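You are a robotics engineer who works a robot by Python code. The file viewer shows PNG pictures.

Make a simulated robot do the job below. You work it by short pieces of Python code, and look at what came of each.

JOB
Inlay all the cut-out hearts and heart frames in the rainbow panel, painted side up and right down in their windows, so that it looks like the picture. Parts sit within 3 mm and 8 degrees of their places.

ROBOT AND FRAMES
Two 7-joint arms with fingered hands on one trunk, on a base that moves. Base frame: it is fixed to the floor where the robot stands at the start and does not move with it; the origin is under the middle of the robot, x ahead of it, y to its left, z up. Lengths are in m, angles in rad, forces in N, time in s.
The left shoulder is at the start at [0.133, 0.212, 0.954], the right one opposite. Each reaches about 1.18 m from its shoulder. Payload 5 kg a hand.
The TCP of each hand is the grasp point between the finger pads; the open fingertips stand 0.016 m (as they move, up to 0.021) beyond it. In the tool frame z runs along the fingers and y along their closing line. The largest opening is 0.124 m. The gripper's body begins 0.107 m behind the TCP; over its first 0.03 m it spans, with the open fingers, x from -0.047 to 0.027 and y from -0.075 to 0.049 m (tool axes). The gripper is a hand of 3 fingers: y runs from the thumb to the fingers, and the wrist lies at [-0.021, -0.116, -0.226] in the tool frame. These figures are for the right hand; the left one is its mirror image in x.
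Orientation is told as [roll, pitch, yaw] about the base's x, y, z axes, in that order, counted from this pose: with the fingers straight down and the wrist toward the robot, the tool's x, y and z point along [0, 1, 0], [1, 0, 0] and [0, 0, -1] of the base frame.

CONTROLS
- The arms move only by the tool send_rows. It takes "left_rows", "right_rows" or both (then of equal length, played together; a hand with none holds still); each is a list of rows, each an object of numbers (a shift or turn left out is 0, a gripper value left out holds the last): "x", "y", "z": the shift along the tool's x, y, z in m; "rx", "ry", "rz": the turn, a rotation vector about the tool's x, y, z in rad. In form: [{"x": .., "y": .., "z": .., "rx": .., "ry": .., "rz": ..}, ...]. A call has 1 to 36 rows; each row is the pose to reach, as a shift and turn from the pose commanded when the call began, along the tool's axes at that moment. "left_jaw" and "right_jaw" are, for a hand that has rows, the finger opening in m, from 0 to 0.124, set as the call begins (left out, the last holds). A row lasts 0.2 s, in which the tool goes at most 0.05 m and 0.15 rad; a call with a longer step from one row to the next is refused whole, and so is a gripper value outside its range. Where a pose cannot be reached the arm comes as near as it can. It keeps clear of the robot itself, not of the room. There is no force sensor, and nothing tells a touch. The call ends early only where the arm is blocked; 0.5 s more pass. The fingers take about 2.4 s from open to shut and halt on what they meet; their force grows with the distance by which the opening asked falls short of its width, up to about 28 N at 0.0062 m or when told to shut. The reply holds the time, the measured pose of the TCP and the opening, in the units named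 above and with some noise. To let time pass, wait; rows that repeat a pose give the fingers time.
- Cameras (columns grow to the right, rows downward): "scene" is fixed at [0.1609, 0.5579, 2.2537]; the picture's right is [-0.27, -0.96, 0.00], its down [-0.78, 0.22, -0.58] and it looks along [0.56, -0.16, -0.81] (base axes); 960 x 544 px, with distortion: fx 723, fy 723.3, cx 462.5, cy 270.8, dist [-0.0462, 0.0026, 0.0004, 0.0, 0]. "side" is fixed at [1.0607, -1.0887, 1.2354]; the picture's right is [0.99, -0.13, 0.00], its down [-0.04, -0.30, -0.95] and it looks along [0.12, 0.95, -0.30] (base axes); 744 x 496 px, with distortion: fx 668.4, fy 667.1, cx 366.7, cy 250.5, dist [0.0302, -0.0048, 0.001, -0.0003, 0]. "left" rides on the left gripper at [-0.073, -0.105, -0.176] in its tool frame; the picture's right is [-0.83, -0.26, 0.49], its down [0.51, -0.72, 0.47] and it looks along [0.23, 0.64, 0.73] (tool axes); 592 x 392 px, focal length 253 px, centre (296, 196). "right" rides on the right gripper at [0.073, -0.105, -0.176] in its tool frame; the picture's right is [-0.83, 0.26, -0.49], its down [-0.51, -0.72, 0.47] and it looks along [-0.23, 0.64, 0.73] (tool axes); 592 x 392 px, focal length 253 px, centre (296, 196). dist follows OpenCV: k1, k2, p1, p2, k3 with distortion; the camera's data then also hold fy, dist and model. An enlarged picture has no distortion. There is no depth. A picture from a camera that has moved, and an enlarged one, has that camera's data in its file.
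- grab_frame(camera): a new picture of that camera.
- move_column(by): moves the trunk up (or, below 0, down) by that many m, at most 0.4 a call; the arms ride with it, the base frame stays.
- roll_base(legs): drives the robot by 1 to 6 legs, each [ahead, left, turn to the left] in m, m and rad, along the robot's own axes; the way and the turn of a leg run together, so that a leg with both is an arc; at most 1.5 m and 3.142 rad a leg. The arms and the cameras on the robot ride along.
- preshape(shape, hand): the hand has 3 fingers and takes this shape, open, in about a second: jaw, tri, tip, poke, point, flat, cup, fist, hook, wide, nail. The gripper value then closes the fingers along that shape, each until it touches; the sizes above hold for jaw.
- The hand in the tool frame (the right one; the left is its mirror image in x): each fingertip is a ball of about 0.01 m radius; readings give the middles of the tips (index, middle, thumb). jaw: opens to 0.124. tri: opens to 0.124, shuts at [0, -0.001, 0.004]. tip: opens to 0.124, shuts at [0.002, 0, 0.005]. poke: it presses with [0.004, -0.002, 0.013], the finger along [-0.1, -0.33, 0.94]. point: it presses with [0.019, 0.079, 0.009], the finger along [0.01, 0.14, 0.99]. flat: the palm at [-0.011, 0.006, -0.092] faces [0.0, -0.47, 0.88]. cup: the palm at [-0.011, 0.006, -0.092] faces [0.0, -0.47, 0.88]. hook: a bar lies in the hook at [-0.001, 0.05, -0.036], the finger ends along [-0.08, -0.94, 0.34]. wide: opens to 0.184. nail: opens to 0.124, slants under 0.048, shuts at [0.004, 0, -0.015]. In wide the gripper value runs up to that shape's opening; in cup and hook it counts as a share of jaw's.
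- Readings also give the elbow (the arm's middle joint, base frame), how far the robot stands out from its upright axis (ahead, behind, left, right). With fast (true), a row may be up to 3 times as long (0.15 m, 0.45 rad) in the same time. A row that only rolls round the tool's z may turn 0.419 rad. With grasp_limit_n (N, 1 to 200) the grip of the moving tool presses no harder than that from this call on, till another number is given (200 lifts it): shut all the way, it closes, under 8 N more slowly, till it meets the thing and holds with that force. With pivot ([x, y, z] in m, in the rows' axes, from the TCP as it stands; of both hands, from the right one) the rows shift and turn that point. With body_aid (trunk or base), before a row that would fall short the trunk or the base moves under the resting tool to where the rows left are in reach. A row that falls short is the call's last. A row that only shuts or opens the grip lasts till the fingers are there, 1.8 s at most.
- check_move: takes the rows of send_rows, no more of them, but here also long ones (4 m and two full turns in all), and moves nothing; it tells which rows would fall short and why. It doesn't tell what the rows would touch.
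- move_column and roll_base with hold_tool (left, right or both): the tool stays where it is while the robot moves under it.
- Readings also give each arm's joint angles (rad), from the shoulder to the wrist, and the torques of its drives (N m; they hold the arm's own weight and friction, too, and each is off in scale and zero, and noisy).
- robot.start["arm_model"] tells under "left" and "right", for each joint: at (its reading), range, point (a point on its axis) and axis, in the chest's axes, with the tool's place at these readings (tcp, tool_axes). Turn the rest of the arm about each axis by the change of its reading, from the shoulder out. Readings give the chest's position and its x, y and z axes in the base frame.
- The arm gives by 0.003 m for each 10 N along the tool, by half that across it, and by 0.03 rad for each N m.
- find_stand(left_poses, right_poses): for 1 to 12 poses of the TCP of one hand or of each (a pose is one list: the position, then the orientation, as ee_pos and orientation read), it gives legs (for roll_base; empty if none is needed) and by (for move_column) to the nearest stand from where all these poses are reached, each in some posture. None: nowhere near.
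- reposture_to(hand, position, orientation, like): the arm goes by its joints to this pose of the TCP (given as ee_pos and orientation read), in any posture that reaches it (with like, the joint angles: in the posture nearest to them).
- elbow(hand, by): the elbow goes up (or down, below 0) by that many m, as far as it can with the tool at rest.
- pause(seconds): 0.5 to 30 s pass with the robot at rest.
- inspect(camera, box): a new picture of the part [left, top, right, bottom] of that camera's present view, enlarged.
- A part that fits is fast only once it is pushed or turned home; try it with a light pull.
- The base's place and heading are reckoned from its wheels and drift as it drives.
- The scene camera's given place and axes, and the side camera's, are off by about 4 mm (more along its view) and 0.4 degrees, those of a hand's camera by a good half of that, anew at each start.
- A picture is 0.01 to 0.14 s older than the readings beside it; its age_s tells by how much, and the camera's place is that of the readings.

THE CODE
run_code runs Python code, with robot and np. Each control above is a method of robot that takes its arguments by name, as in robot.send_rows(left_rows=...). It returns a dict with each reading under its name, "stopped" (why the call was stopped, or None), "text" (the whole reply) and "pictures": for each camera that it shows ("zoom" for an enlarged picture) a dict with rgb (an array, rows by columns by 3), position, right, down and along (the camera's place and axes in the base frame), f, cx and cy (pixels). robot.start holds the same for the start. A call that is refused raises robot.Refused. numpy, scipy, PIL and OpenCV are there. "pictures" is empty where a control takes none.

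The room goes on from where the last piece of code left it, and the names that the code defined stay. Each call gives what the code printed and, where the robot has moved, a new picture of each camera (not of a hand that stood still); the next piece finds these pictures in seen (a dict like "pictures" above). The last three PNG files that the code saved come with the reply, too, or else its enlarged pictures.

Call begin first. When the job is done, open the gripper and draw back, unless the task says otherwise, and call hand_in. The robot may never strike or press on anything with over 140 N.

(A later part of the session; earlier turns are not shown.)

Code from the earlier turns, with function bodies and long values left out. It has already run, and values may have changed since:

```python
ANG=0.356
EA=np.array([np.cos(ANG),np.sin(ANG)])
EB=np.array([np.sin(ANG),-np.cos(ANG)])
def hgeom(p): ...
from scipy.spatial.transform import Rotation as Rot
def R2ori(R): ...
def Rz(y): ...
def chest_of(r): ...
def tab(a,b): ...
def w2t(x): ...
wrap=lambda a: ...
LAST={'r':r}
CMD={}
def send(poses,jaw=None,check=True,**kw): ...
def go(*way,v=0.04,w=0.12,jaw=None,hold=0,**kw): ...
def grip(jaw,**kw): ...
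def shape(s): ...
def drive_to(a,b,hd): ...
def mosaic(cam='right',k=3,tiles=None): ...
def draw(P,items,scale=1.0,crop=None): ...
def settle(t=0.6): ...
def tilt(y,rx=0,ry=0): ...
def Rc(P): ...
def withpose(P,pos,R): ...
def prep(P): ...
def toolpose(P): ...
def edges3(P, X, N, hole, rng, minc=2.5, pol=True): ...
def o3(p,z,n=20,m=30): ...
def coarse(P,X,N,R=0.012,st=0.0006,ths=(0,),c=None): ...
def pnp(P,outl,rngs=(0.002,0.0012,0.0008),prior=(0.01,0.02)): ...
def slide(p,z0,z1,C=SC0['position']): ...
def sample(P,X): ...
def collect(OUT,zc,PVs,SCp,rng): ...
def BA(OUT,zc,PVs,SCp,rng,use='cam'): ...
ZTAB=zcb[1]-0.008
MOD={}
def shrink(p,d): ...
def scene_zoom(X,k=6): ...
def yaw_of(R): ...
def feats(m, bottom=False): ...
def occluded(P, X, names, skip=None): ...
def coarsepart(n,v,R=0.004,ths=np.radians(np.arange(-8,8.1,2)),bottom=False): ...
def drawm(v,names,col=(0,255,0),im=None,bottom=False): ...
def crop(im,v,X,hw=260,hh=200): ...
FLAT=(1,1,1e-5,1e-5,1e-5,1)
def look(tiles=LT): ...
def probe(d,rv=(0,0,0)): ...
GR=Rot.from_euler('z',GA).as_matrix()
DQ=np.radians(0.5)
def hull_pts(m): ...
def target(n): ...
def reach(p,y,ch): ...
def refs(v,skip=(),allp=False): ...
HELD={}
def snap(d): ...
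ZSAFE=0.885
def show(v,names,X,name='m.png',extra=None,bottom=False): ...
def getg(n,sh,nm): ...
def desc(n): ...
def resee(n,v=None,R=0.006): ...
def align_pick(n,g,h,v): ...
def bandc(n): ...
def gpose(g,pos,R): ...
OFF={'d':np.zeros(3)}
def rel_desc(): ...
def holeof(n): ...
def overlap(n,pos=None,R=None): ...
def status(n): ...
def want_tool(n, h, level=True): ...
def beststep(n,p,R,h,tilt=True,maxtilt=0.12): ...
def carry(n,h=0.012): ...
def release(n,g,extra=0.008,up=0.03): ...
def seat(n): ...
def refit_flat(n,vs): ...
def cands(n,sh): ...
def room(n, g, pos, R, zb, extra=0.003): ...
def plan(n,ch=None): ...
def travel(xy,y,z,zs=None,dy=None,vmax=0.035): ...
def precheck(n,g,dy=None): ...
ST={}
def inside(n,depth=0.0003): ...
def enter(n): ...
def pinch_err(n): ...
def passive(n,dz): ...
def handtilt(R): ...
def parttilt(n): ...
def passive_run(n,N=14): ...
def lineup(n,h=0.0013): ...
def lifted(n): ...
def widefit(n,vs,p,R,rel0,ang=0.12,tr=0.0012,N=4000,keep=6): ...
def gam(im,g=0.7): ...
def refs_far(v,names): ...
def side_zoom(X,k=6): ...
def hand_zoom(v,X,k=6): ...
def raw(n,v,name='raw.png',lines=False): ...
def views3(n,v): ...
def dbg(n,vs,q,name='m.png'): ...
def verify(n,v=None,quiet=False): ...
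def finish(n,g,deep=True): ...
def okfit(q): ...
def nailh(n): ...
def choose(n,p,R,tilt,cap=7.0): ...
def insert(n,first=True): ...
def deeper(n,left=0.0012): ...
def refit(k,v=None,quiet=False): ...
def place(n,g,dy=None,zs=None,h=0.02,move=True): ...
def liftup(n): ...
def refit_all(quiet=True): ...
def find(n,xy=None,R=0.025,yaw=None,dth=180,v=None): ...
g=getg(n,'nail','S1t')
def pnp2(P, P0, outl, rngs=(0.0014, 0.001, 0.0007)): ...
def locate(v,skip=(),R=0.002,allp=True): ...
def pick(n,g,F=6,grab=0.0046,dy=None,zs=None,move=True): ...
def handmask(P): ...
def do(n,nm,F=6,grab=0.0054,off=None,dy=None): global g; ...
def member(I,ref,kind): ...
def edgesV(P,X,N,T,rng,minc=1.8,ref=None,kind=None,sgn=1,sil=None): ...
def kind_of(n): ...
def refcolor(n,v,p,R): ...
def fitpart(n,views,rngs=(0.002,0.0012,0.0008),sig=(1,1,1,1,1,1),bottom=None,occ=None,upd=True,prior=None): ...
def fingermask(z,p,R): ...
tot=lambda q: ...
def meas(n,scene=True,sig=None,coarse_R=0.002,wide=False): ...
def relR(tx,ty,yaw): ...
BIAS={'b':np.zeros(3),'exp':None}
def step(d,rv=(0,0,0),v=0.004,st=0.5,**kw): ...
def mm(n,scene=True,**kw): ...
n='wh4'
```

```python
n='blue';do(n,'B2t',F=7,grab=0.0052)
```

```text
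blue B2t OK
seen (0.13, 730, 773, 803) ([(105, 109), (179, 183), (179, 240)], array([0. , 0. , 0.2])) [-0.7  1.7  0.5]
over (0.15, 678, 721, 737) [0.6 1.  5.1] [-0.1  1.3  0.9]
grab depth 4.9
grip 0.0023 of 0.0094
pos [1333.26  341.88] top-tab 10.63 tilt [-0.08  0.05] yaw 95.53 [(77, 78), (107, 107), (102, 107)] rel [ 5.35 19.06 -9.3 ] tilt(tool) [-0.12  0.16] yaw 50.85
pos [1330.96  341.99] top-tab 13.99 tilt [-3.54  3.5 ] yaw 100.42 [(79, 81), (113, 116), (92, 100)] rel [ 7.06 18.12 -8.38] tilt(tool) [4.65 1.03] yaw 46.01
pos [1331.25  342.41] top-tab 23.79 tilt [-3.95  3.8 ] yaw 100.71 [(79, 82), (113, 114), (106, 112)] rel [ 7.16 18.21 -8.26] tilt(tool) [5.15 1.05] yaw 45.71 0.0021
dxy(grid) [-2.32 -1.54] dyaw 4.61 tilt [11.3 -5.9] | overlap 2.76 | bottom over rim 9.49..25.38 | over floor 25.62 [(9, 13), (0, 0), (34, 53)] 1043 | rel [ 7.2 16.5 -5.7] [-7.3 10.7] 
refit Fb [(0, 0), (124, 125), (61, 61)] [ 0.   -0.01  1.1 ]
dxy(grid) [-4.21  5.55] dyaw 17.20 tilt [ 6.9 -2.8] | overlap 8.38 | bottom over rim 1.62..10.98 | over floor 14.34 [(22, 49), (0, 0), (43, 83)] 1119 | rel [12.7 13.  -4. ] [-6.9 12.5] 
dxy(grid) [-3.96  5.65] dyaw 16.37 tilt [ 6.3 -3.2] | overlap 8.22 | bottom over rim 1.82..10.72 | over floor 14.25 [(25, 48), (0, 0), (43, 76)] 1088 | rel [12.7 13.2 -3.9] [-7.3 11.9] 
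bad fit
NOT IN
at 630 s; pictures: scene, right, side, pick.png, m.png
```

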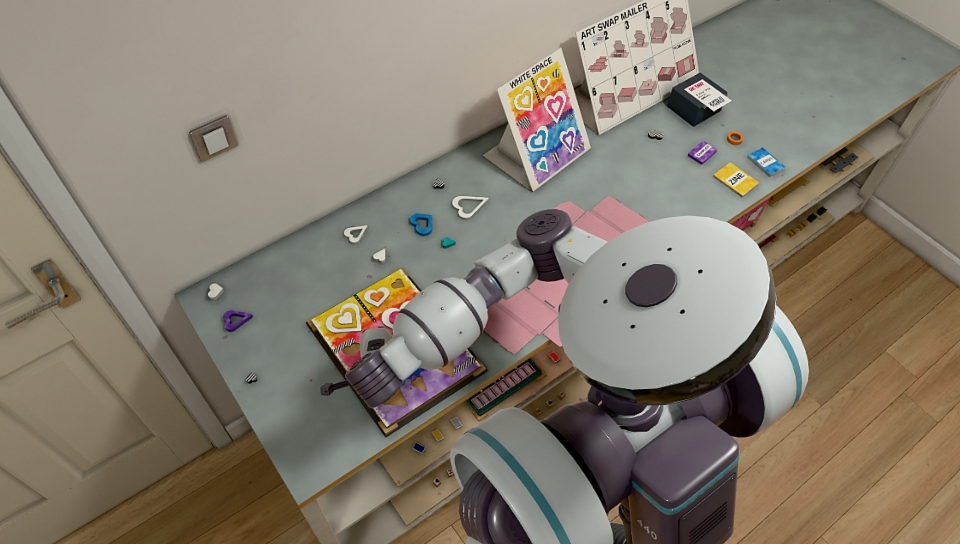

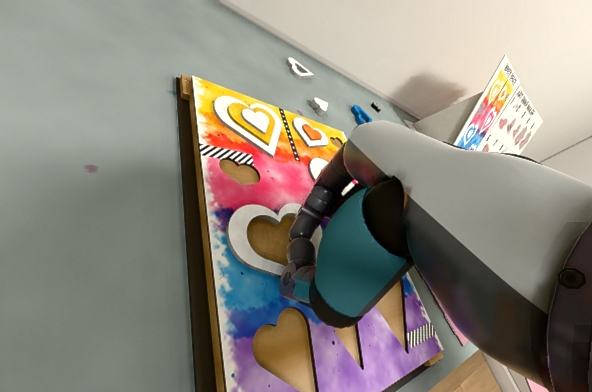

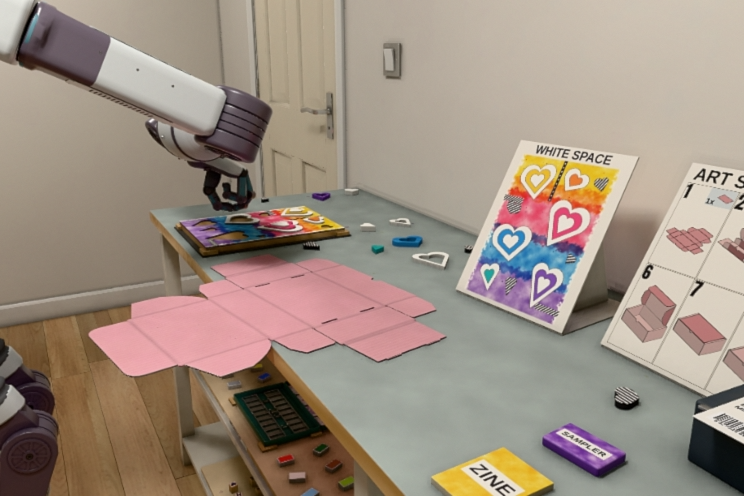

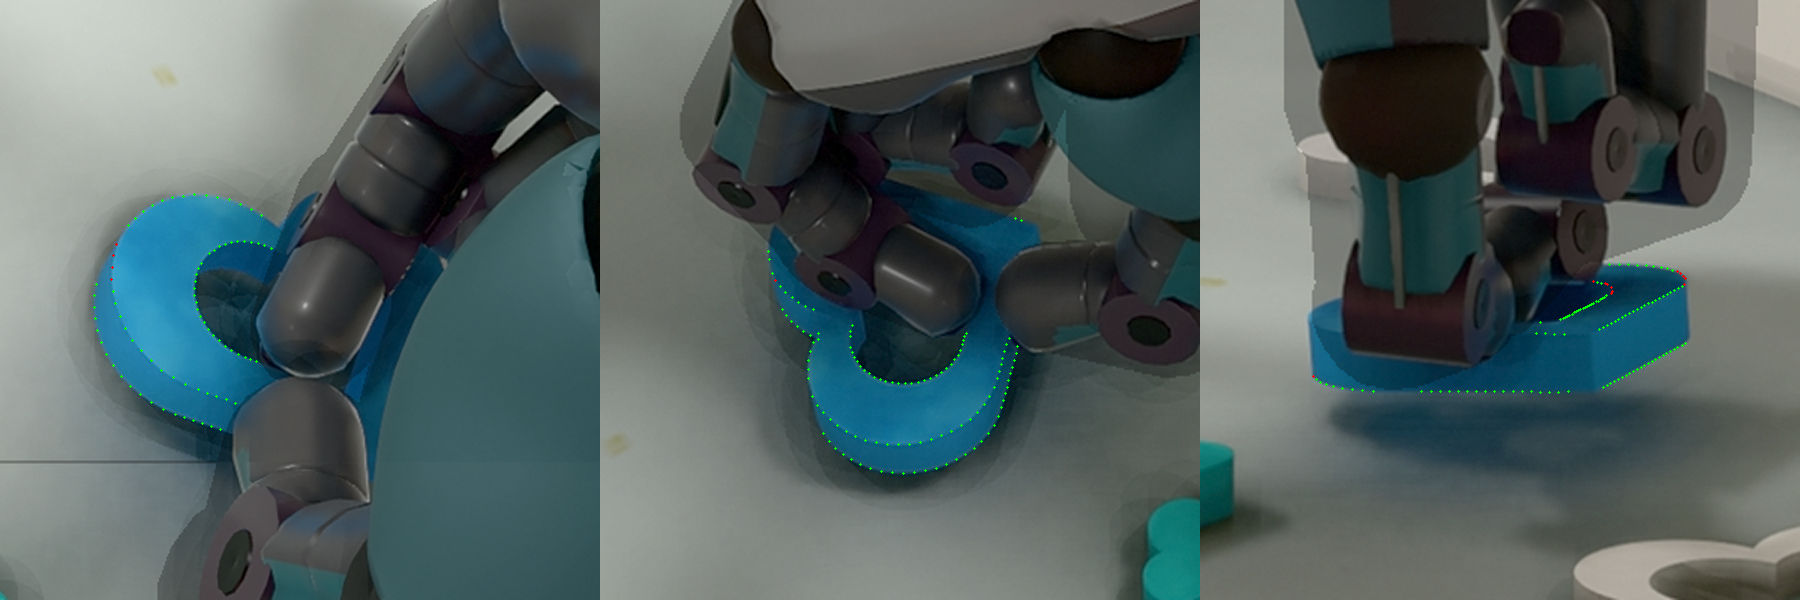

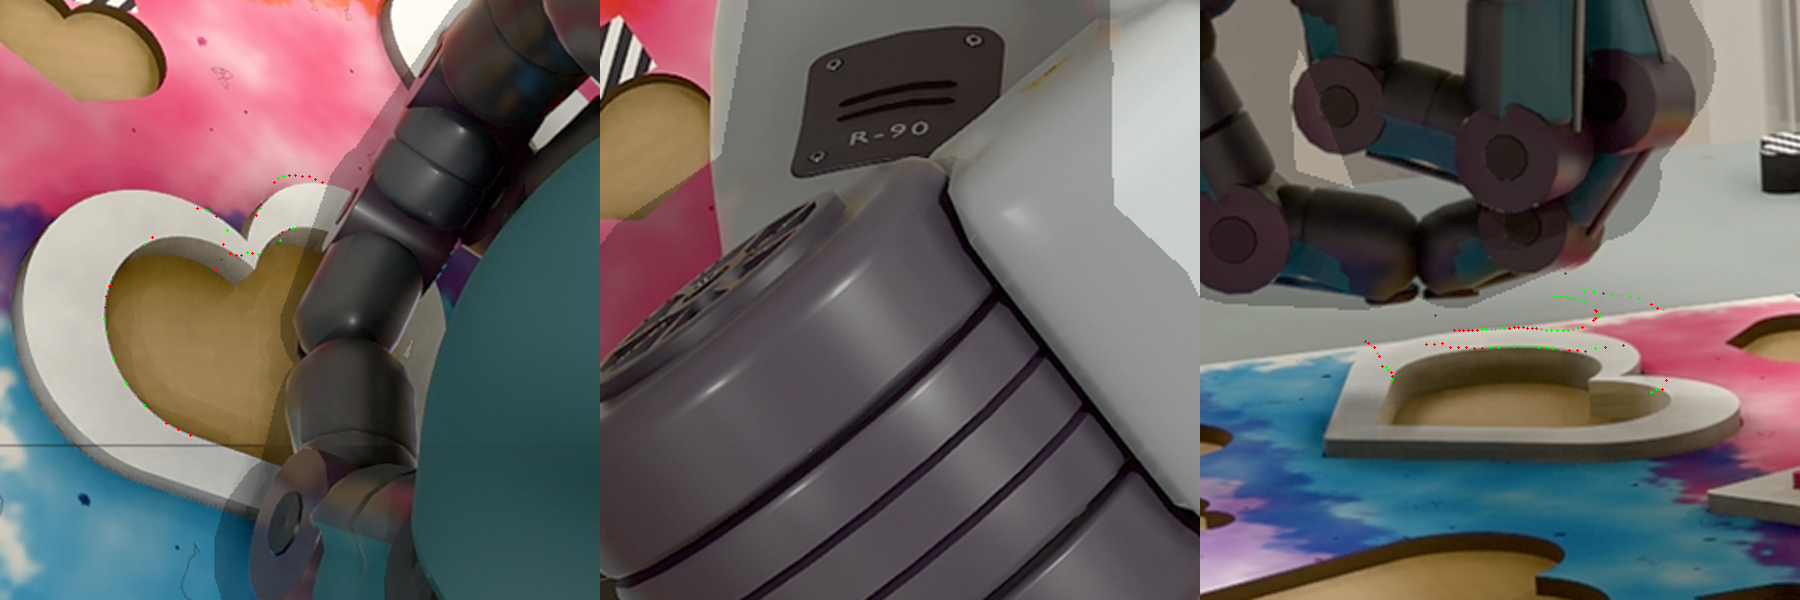

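```python
HELD.clear();BIAS['exp']=None
travel(tab(0.30,0.42),ANG+0.9,0.89)
MOD['blue']['R']=Rot.from_euler('z',np.radians(100)).as_matrix()
vs,q=find('blue',xy=(1.331,0.342),R=0.025,dth=40);dbg('blue',vs,q,'f.png')
for k in ('teal','Fc','wh3','Fteal'): 
    m=MOD[k];qq=fitpart(k,[scene_zoom(m['pos'])],(0.0014,0.001),FLAT,upd=False);print(k,qq['good'],(qq['x']*1000).round(1))
for gg in cands('blue','tri'):
    c0,y0=gpose(gg,MOD['blue']['pos'],MOD['blue']['R']);c1,y1=gpose(gg,*target('blue'));print(gg['name'],round(gg['width'],4),round(gg['com'],4),np.degrees(wrap(np.array([y0,y1])-ANG)).round(),reach(np.r_[c0,ZTAB+0.016],y0,chest_of(LAST['r'])))
```

```text
found blue pos [1354.54  361.88] top-tab 11.00 tilt [-0.  0.] yaw 146.62 [(0, 0), (14, 17)]
teal [(97, 98)] [ 0.   0.   0.  -0.  -0.   1.8]
Fc [(18, 27)] [ -0.9   0.4   0.   -0.   -0.  -18.9]
wh3 [(7, 10)] [ -0.9  -1.5  -0.    0.   -0.  -60.6]
Fteal [(192, 192)] [-0.   0.1 -0.  -0.   0.   0.8]
LL+ 0.0686 0.0047 [-150.  101.] None
LL- 0.0684 -0.0047 [ 30. -79.] [ 1.5028  0.5741 -1.4252  1.1598  1.2339 -0.7135  0.0814]
S1t 0.06 -0.0071 [168.  58.] None
S2t 0.0529 0.0123 [ 88. -22.] None
at 637 s; pictures: scene, right, side, f.png
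```

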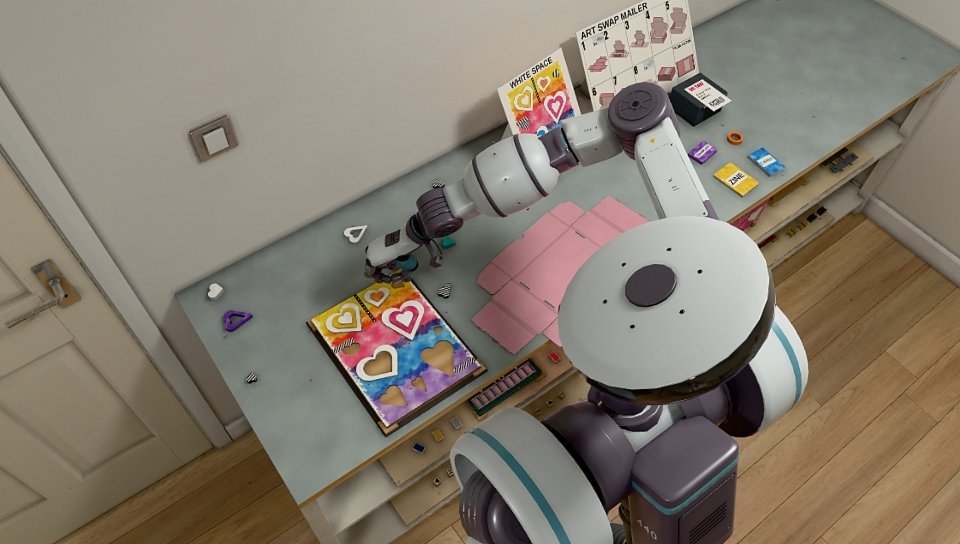

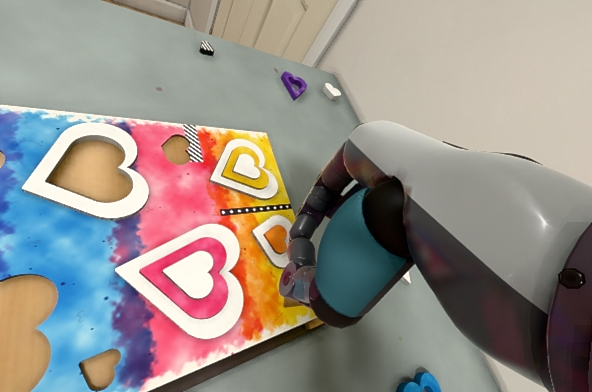

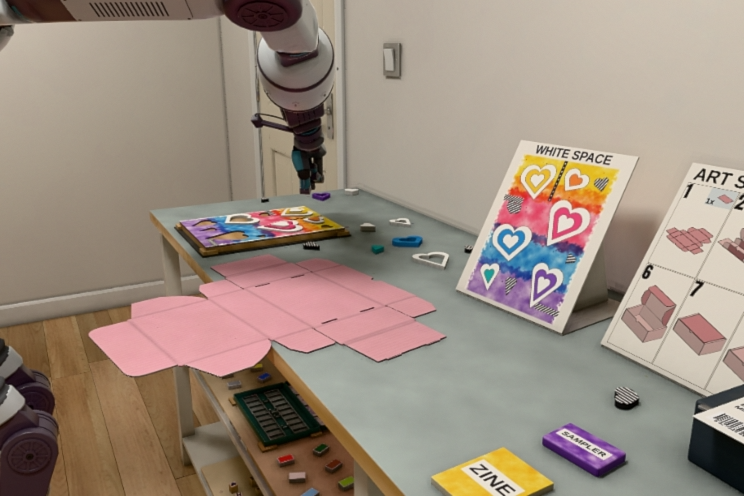

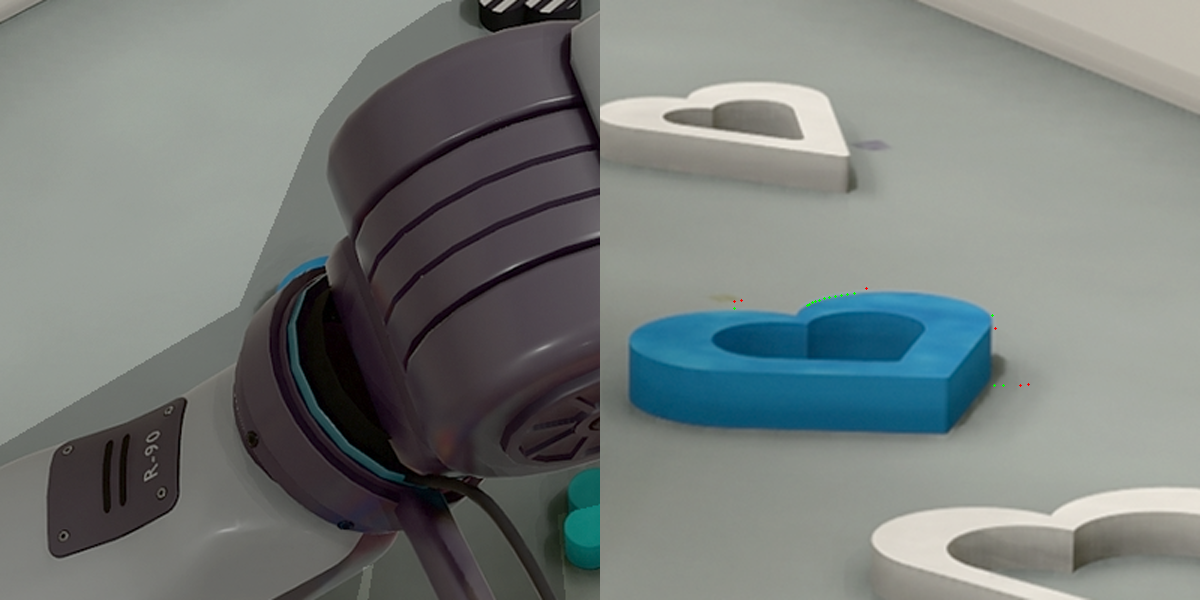

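```python
def clear_view(): travel(tab(0.06,0.42),ANG+0.6,0.885)
clear_view()
vs,q=find('blue',xy=(1.331,0.342),R=0.02,yaw=np.radians(100),dth=40);dbg('blue',vs,q,'f.png')
for k in ('teal','Fc','wh3','Fteal'): 
    m=MOD[k];qq=fitpart(k,[scene_zoom(m['pos'])],(0.0014,0.001),FLAT,upd=False);print(k,qq['good'],(qq['x']*1000).round(1))
for gg in cands('blue','tri'):
    c0,y0=gpose(gg,MOD['blue']['pos'],MOD['blue']['R']);c1,y1=gpose(gg,*target('blue'));print(gg['name'],round(gg['width'],4),round(gg['com'],4),np.degrees(wrap(np.array([y0,y1])-ANG)).round(),reach(np.r_[c0,ZTAB+0.016],y0,chest_of(LAST['r'])))
print(LAST['r']['right_joint angles'],LAST['r']['chest position'])
```

```text
found blue pos [1335.56  341.74] top-tab 10.96 tilt [ 0. -0.] yaw 114.34 [(207, 207), (86, 253)]
teal [(98, 98)] [ 0.1 -0.   0.   0.  -0.   3.2]
Fc [(193, 193)] [-0.  -0.1  0.  -0.  -0.   0.3]
wh3 [(99, 99)] [-0.1 -0.1 -0.  -0.   0.  -0.7]
Fteal [(192, 192)] [-0.   0.1 -0.  -0.   0.   0.7]
LL+ 0.0686 0.0047 [178. 101.] None
LL- 0.0684 -0.0047 [ -2. -79.] [ 1.4425  0.599  -1.3787  1.3536  0.678  -0.983   0.976 ]
S1t 0.06 -0.0071 [136.  58.] None
S2t 0.0529 0.0123 [ 56. -22.] [ 1.5042  0.5536 -1.3783  0.995   1.7272 -0.8334 -0.7541]
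[1.744, 0.698, -1.943, 2.34, 0.48, -1.103, 1.344] [0.4781, 0.2126, 1.3176]
at 640 s; pictures: scene, right, side, f.png
```

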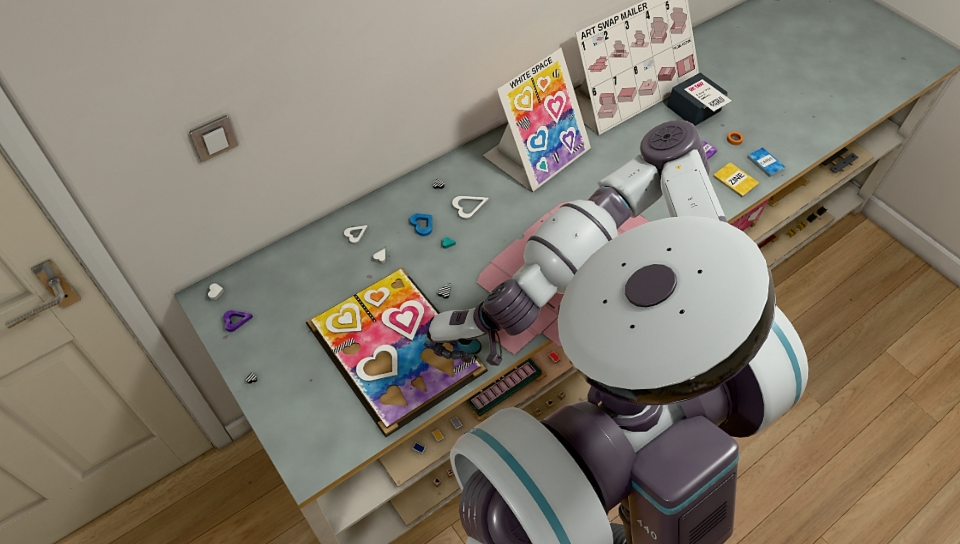

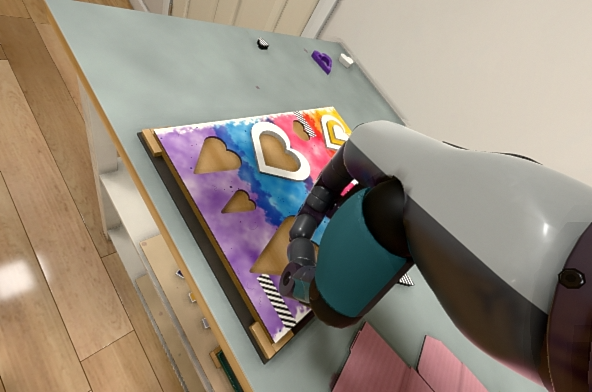

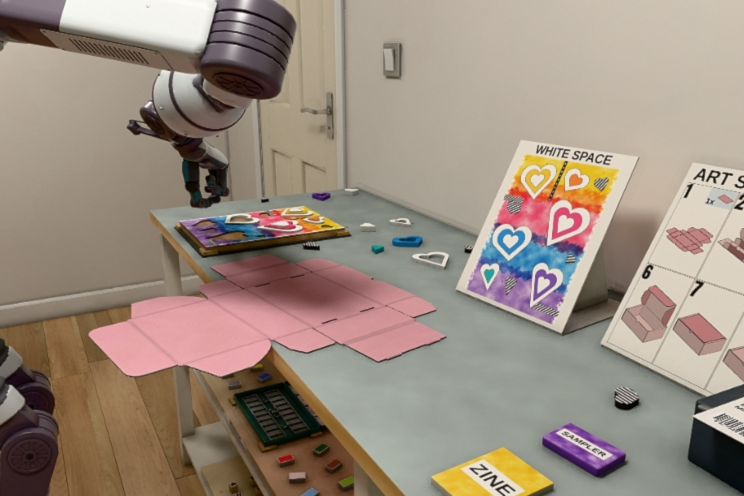

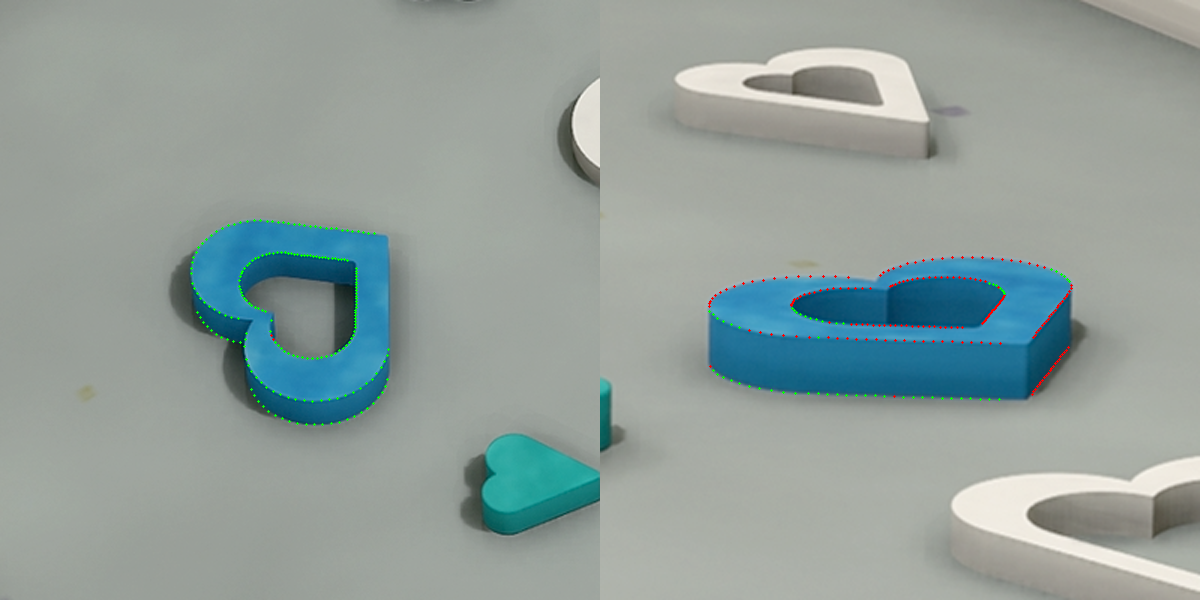

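```python
ZB=0.0147
def pickb(n,g,F=4,delta=0.0012,dy=None,move=True,extra=0.012):
    m=MOD[n];HELD.clear();BIAS['exp']=None;c,y=gpose(g,m['pos'],m['R']);zt=m['pos'][2]
    if LAST['r']['right_shape']!=g['sh']: shape(g['sh'])
    grip(g['width']+extra)
    if move: travel(c-OFF['d'][:2],y,zt+ZB+0.016,zs=ZSAFE,dy=dy)
    v=locate(look());p,R=toolpose(v)
    q=fitpart(n,views3(n,v)[:2],(0.0014,0.001,0.0007),(0.001,0.001,1e-5,1e-5,1e-5,0.02),bottom=True);c,y=gpose(g,m['pos'],m['R'])
    print('seen',v['fit'],q and (q['good'],(q['x']*1000).round(1)[[0,1,5]]),(OFF['d']*1000).round(1))
    step(np.r_[c,zt+ZB+0.003]-p,Rot.from_matrix(Rz(y)@R.T).as_rotvec());v=locate(look());p,R=toolpose(v)
    print('over',v['fit'],((p-np.r_[c,zt+ZB])*1000).round(1),(OFF['d']*1000).round(1))
    if np.linalg.norm(c-p[:2])>0.003 or abs(p[2]-zt-ZB-0.003)>0.002: raise RuntimeError('unsure of the pose')
    if np.linalg.norm(c-p[:2])>0.0008: step(np.r_[c,p[2]]-p,st=0)
    d,_=step([0,0,ZTAB+ZB+delta-p[2]],v=0.003);print('delta %.1f'%((p[2]+d[2]-ZTAB-ZB)*1000))
    r=grip(0.0,grasp_limit_n=F);r=settle(1.0);print('grip',r['right_grip_width'],'of',round(g['width'],4),r['right_fingertips'])
    if r['right_grip_width']<g['width']-0.011: raise RuntimeError('missed')
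    HELD['n']=n;vs,q,p,R=meas(n);print(desc(n),q['good'],rel_desc())
    step([0,0,0.004],v=0.002);vs,q,p,R=meas(n);print(desc(n),q['good'],rel_desc(),LAST['r']['right_grip_width'])
    step([0,0,0.004],v=0.002);vs,q,p,R=meas(n);print(desc(n),q['good'],rel_desc(),LAST['r']['right_grip_width']);dbg(n,vs,q,'pick.png')
n='blue';g=getg(n,'tri','LL-');OFF['d']=np.array([-0.0005,0.0013,0.0004])
pickb(n,g,F=4,delta=0.0015)
settle(6);vs,q,p,R=meas(n);print(desc(n),q['good'],rel_desc(),LAST['r']['right_grip_width'])
```

```text
seen (0.14, 559, 589, 603) ([(149, 151), (138, 139)], array([-0. , -0.1,  0.6])) [-0.8  1.1  0. ]
over (0.14, 509, 536, 552) [-0.7  0.8  2.6] [-1.3  1.9  0.8]
delta 1.6
grip 0.0646 of 0.0684 [[0.0128, 0.0408, 0.0048], [-0.0122, 0.0415, 0.0053], [-0.0002, -0.0437, 0.0043]]
pos [1334.71  341.39] top-tab 10.71 tilt [0.08 0.09] yaw 114.55 [(90, 92), (67, 67), (213, 213)] rel [-4.69  1.05  6.21] tilt(tool) [ 0.04 -0.04] yaw -6.03
pos [1332.54  341.76] top-tab 14.06 tilt [0.34 2.61] yaw 114.62 [(56, 82), (59, 67), (42, 65)] rel [-3.7  -0.92  7.93] tilt(tool) [2.37 1.07] yaw -6.09 0.0563
pos [1331.97  341.27] top-tab 10.95 tilt [0.46 0.23] yaw 115.50 [(81, 84), (83, 83), (210, 216)] rel [-3.77 -1.65 13.18] tilt(tool) [0.06 0.41] yaw -6.97 0.0485
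pos [1331.84  341.27] top-tab 10.87 tilt [0.25 0.29] yaw 115.50 [(81, 84), (82, 83), (214, 217)] rel [-3.78 -1.82 13.06] tilt(tool) [0.19 0.25] yaw -6.97 0.0486
at 664 s; pictures: scene, right, side, pick.png
```

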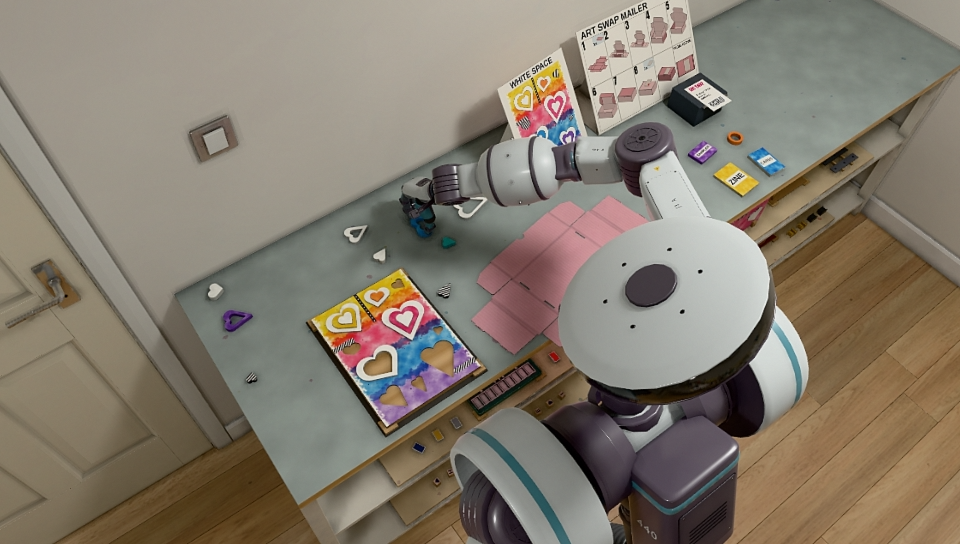

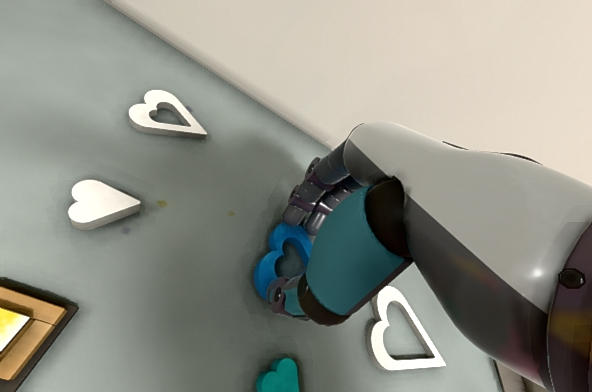

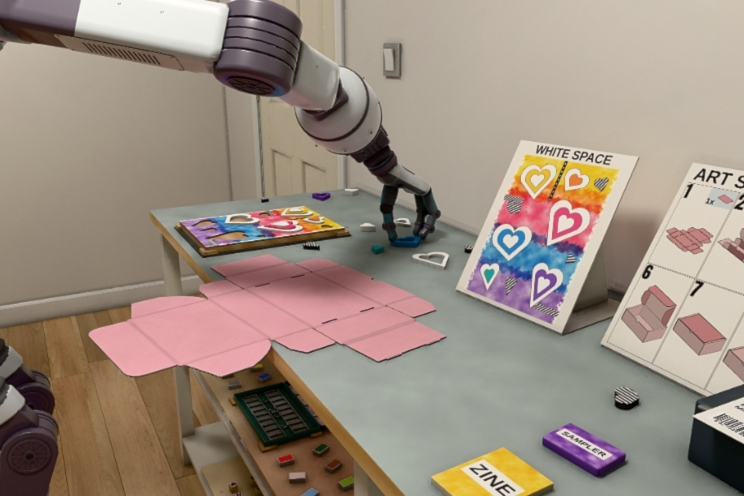

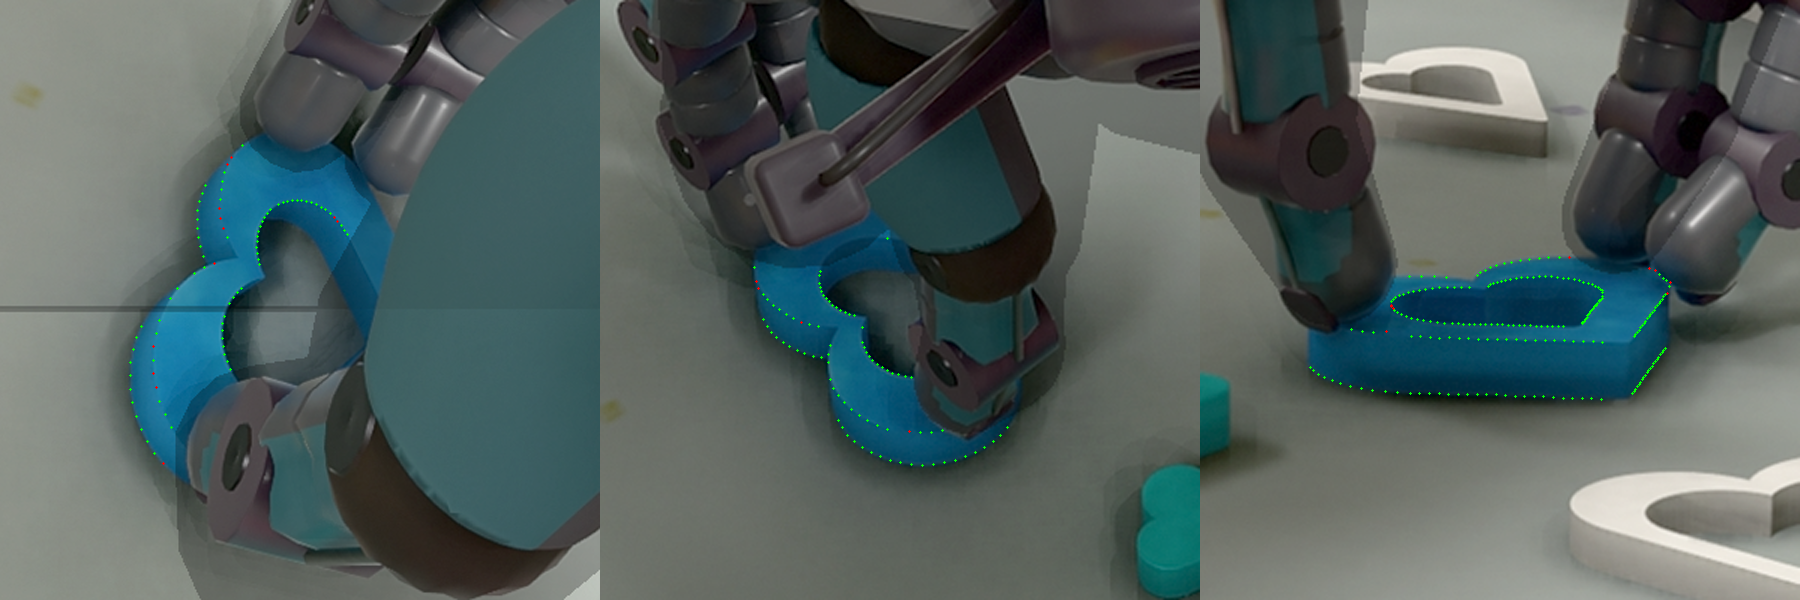

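```python
HELD.clear();grip(0.08);step([0,0,0.03],v=0.008);shape('nail')
m=MOD[n];m['pos'][2]=ZTAB+m['th'];m['R']=Rot.from_euler('z',yaw_of(m['R'])).as_matrix()
_bandc0=bandc
def bandc(n):
    m=MOD[n];out=_bandc0(n);go_=hgeom(m['outer']);gi=hgeom(m['hole'])
    for s,(co,ro,ci,ri) in {'1':(go_[1],go_[2],gi[1],gi[2]),'2':(go_[5],go_[6],gi[5],gi[6])}.items():
        nn=(co-ci)/np.linalg.norm(co-ci);a=co+ro*nn;b=ci+ri*nn;w=np.linalg.norm(a-b)
        for nm,d in (('f',nn),('t',-nn)):
            out.append(dict(name='BL'+s+nm,sh='nail',c=(a+b)/2,ang=np.arctan2(d[1],d[0]),half=w/2+0.0102,fx=[0.0],width=w,com=np.cross(np.r_[nn,0],np.r_[co,0])[2]))
    return out
plan(n)
def shake(n,k=2,d=0.03,a=0.25):
    p0,Ra=CMD['p'].copy(),CMD['R'].copy();dv=np.r_[-EA*0+EB*0,0]+np.r_[EB*-d,0]
    for i in range(k):
        s=(1-np.cos(2*np.pi*np.arange(1,21)/20))/2
        send([(p0+dv*t,Rot.from_euler('z',a*t).as_matrix()@Ra) for t in s],check=False);settle(0.5)
        vs,q,p,R=meas(n);print('shake',desc(n),q['good'],rel_desc(),LAST['r']['right_grip_width'])
        if MOD[n]['pos'][2]-MOD[n]['th']-ZTAB<0.004: break
    dbg(n,vs,q,'pick.png')
def liftup(n,h=0.010):
    HELD['n']=n;BIAS['exp']=None;vs,q,p,R=meas(n);print(desc(n),q['good'],rel_desc())
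    step([0,0,0.005],v=0.0025);vs,q,p,R=meas(n);print(desc(n),q['good'],rel_desc())
    step([0,0,h],v=0.004);vs,q,p,R=meas(n);print(desc(n),q['good'],rel_desc(),LAST['r']['right_grip_width'])
    dbg(n,vs,q,'pick.png')
g=getg(n,'nail','BL1f');print(g)
pick(n,g,F=6,grab=0.0048);shake(n,3)
```

```text
blue B1f w 11 com 0 yaw -43 -> -122 room 48 teal / -6 Fb q6 -1.41 -1.91 q4 1.2
blue B2f w 9 com 0 yaw -123 -> 158 room 34 teal / -6 Fb q6 -1.82 -1.46 q4 0.41
blue B2t w 9 com 0 yaw 57 -> -22 room 34 teal / -6 Fb q6 -0.82 -1.9 q4 1.05
blue BL1f w 16 com -2 yaw 21 -> -58 room 41 teal / -2 Fb q6 -0.72 -1.88 q4 1.16
{'name': 'BL1f', 'sh': 'nail', 'c': array([ 0.0058, -0.0282]), 'ang': np.float64(-1.296547011262917), 'half': np.float64(0.017960808561927756), 'fx': [0.0], 'width': np.float64(0.015521617123855512), 'com': np.float64(-0.0020798545220172843)}
seen (0.17, 404, 449, 464) ([(104, 112), (153, 155), (221, 247)], array([-0.1, -0. ,  0.8])) [-1.2  0.6  0.3]
over (0.12, 368, 395, 418) [-0.   1.   4.2] [-1.7  1.4  1. ]
grab depth 4.8
grip 0.0091 of 0.0155
pos [1331.38  339.84] top-tab 10.71 tilt [0.01 0.22] yaw 116.20 [(48, 74), (96, 104), (121, 129)] rel [  5.3  -29.48  -9.76] tilt(tool) [-0.01  0.36] yaw 15.22
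pos [1331.32  340.57] top-tab 13.88 tilt [-0.45  0.22] yaw 116.31 [(60, 76), (98, 102), (125, 141)] rel [  5.32 -29.7   -9.39] tilt(tool) [0.29 0.05] yaw 15.11
pos [1331.03  339.55] top-tab 24.74 tilt [-0.38  0.05] yaw 116.25 [(65, 74), (96, 102), (130, 145)] rel [  5.28 -29.73  -9.37] tilt(tool) [ 0.12 -0.05] yaw 15.18 0.0092
shake pos [1331.54  340.31] top-tab 25.09 tilt [-0.09 -0.21] yaw 116.61 [(40, 74), (102, 107), (130, 145)] rel [  5.22 -29.72  -9.35] tilt(tool) [ 0.09 -0.04] yaw 15.13 0.0092
shake pos [1331.02  340.14] top-tab 24.35 tilt [-0.22 -0.24] yaw 116.81 [(59, 74), (103, 107), (135, 146)] rel [  5.29 -29.73  -9.3 ] tilt(tool) [ 0.19 -0.12] yaw 15.19 0.0092
shake pos [1331.02  340.46] top-tab 24.15 tilt [-0.2  -0.06] yaw 116.67 [(49, 74), (105, 108), (136, 148)] rel [  5.26 -29.73  -9.24] tilt(tool) [ 0.13 -0.15] yaw 15.17 0.0092
at 698 s; pictures: scene, right, side, pick.png
```

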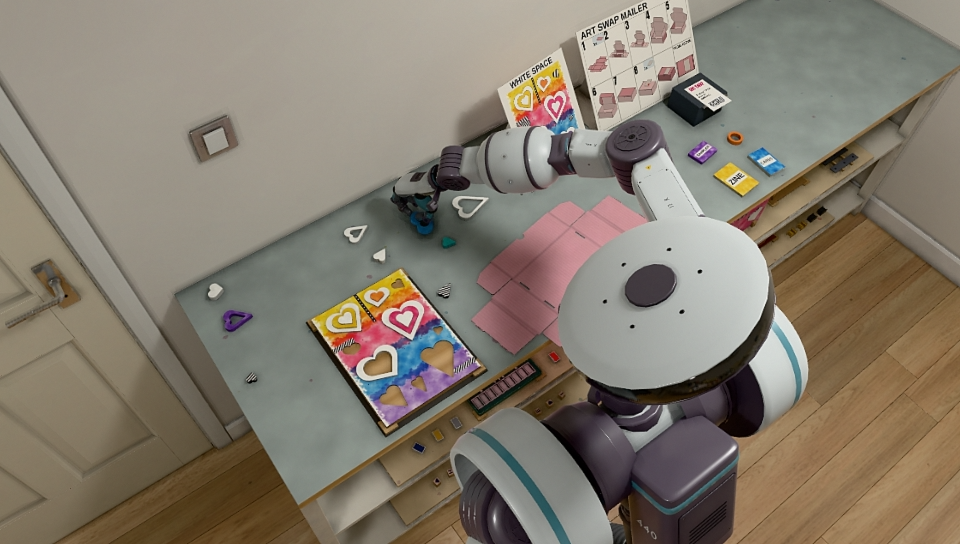

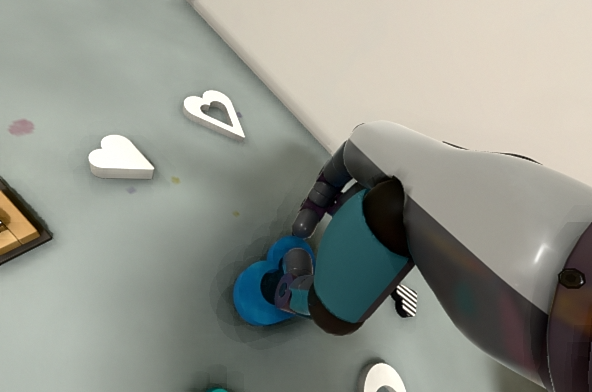

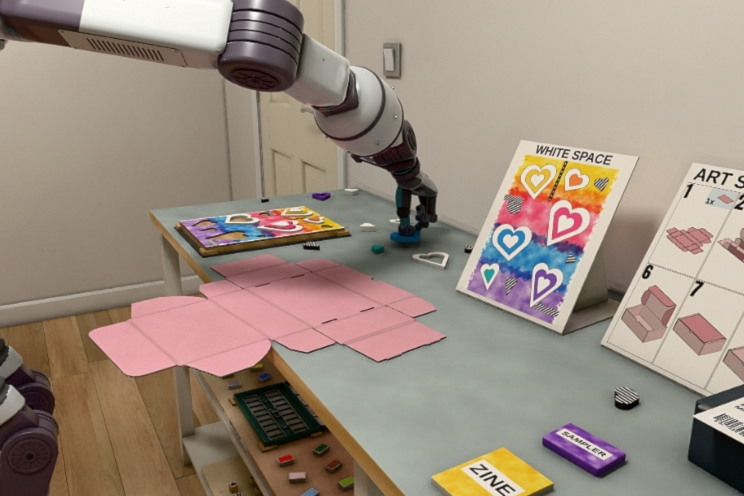

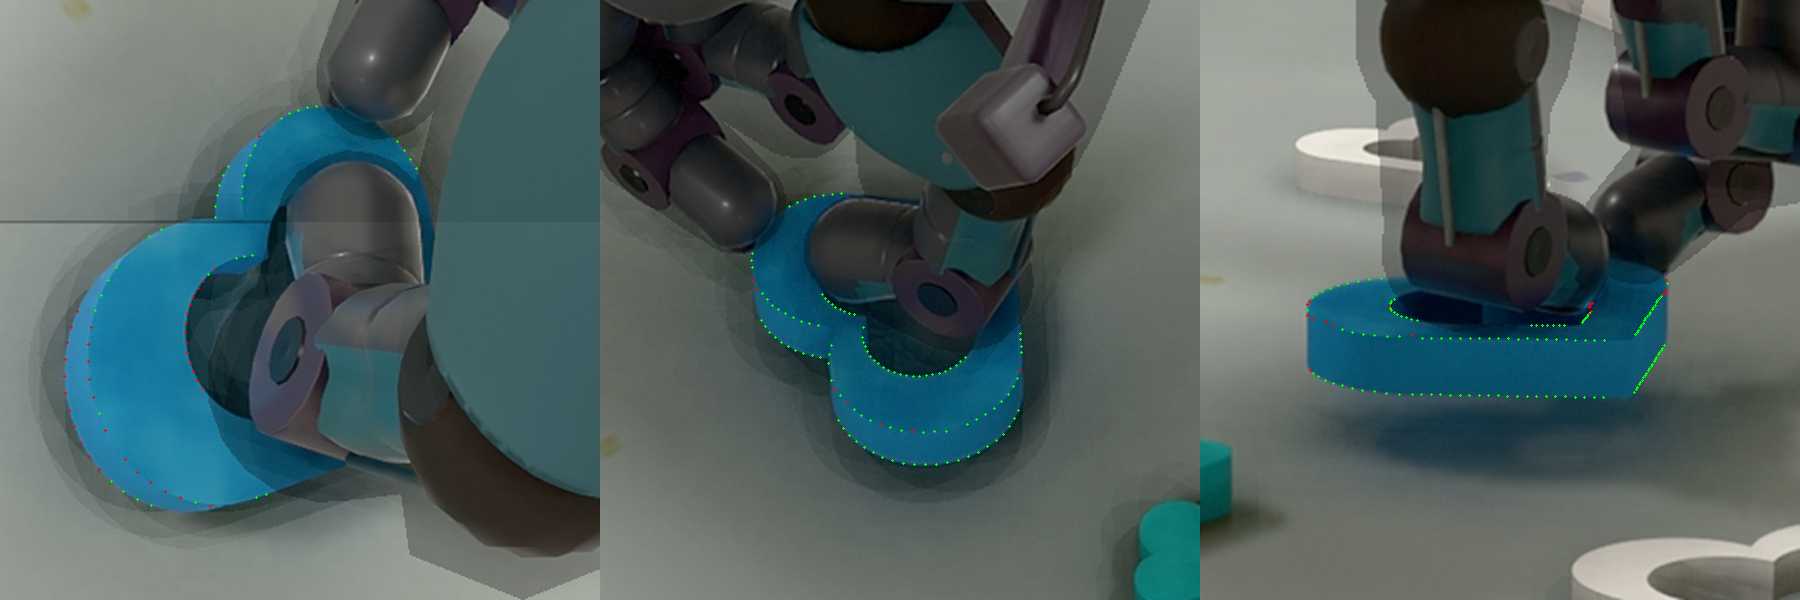

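```python
import inspect
def over(n,g,dy=None,zs=None,h=0.02):
    w0=LAST['r']['right_grip_width']
    pw,Rw=want_tool(n,h,False);OFF['d']=OFF.get('pan',np.zeros(3)).copy()
    travel(pw[:2]-OFF['d'][:2],R2ori(Rw)[2],pw[2]-OFF['d'][2],zs=max(zs or ZSAFE-0.02,pw[2]),dy=dy,vmax=0.025)
    w=LAST['r']['right_grip_width'];print('grip',w0,'->',w)
    if w<w0-0.004 or w<0.0003: raise RuntimeError('part may be lost')
    mm(n);dbg(n,ST['vs'],ST['q'])
print(LAST['r']['right_grip_width'])
pw,Rw=want_tool(n,0.02,False);print(w2t(pw[:2]),np.degrees(wrap(R2ori(Rw)[2]-ANG)))
over(n,g)
```

```text
0.0092
[0.1784 0.3258] -58.25784616802007
grip 0.0092 -> 0.0093
dxy(grid) [-0.88  0.11] dyaw -0.70 tilt [ 3.7 -1.3] | overlap 0.53 | bottom over rim 19.43..24.16 | over floor 29.91 [(75, 85), (18, 18), (75, 76)] 1347 | rel [  6.3 -29.  -11.3] [0.3 4.2]
at 708 s; pictures: scene, right, side, m.png
```

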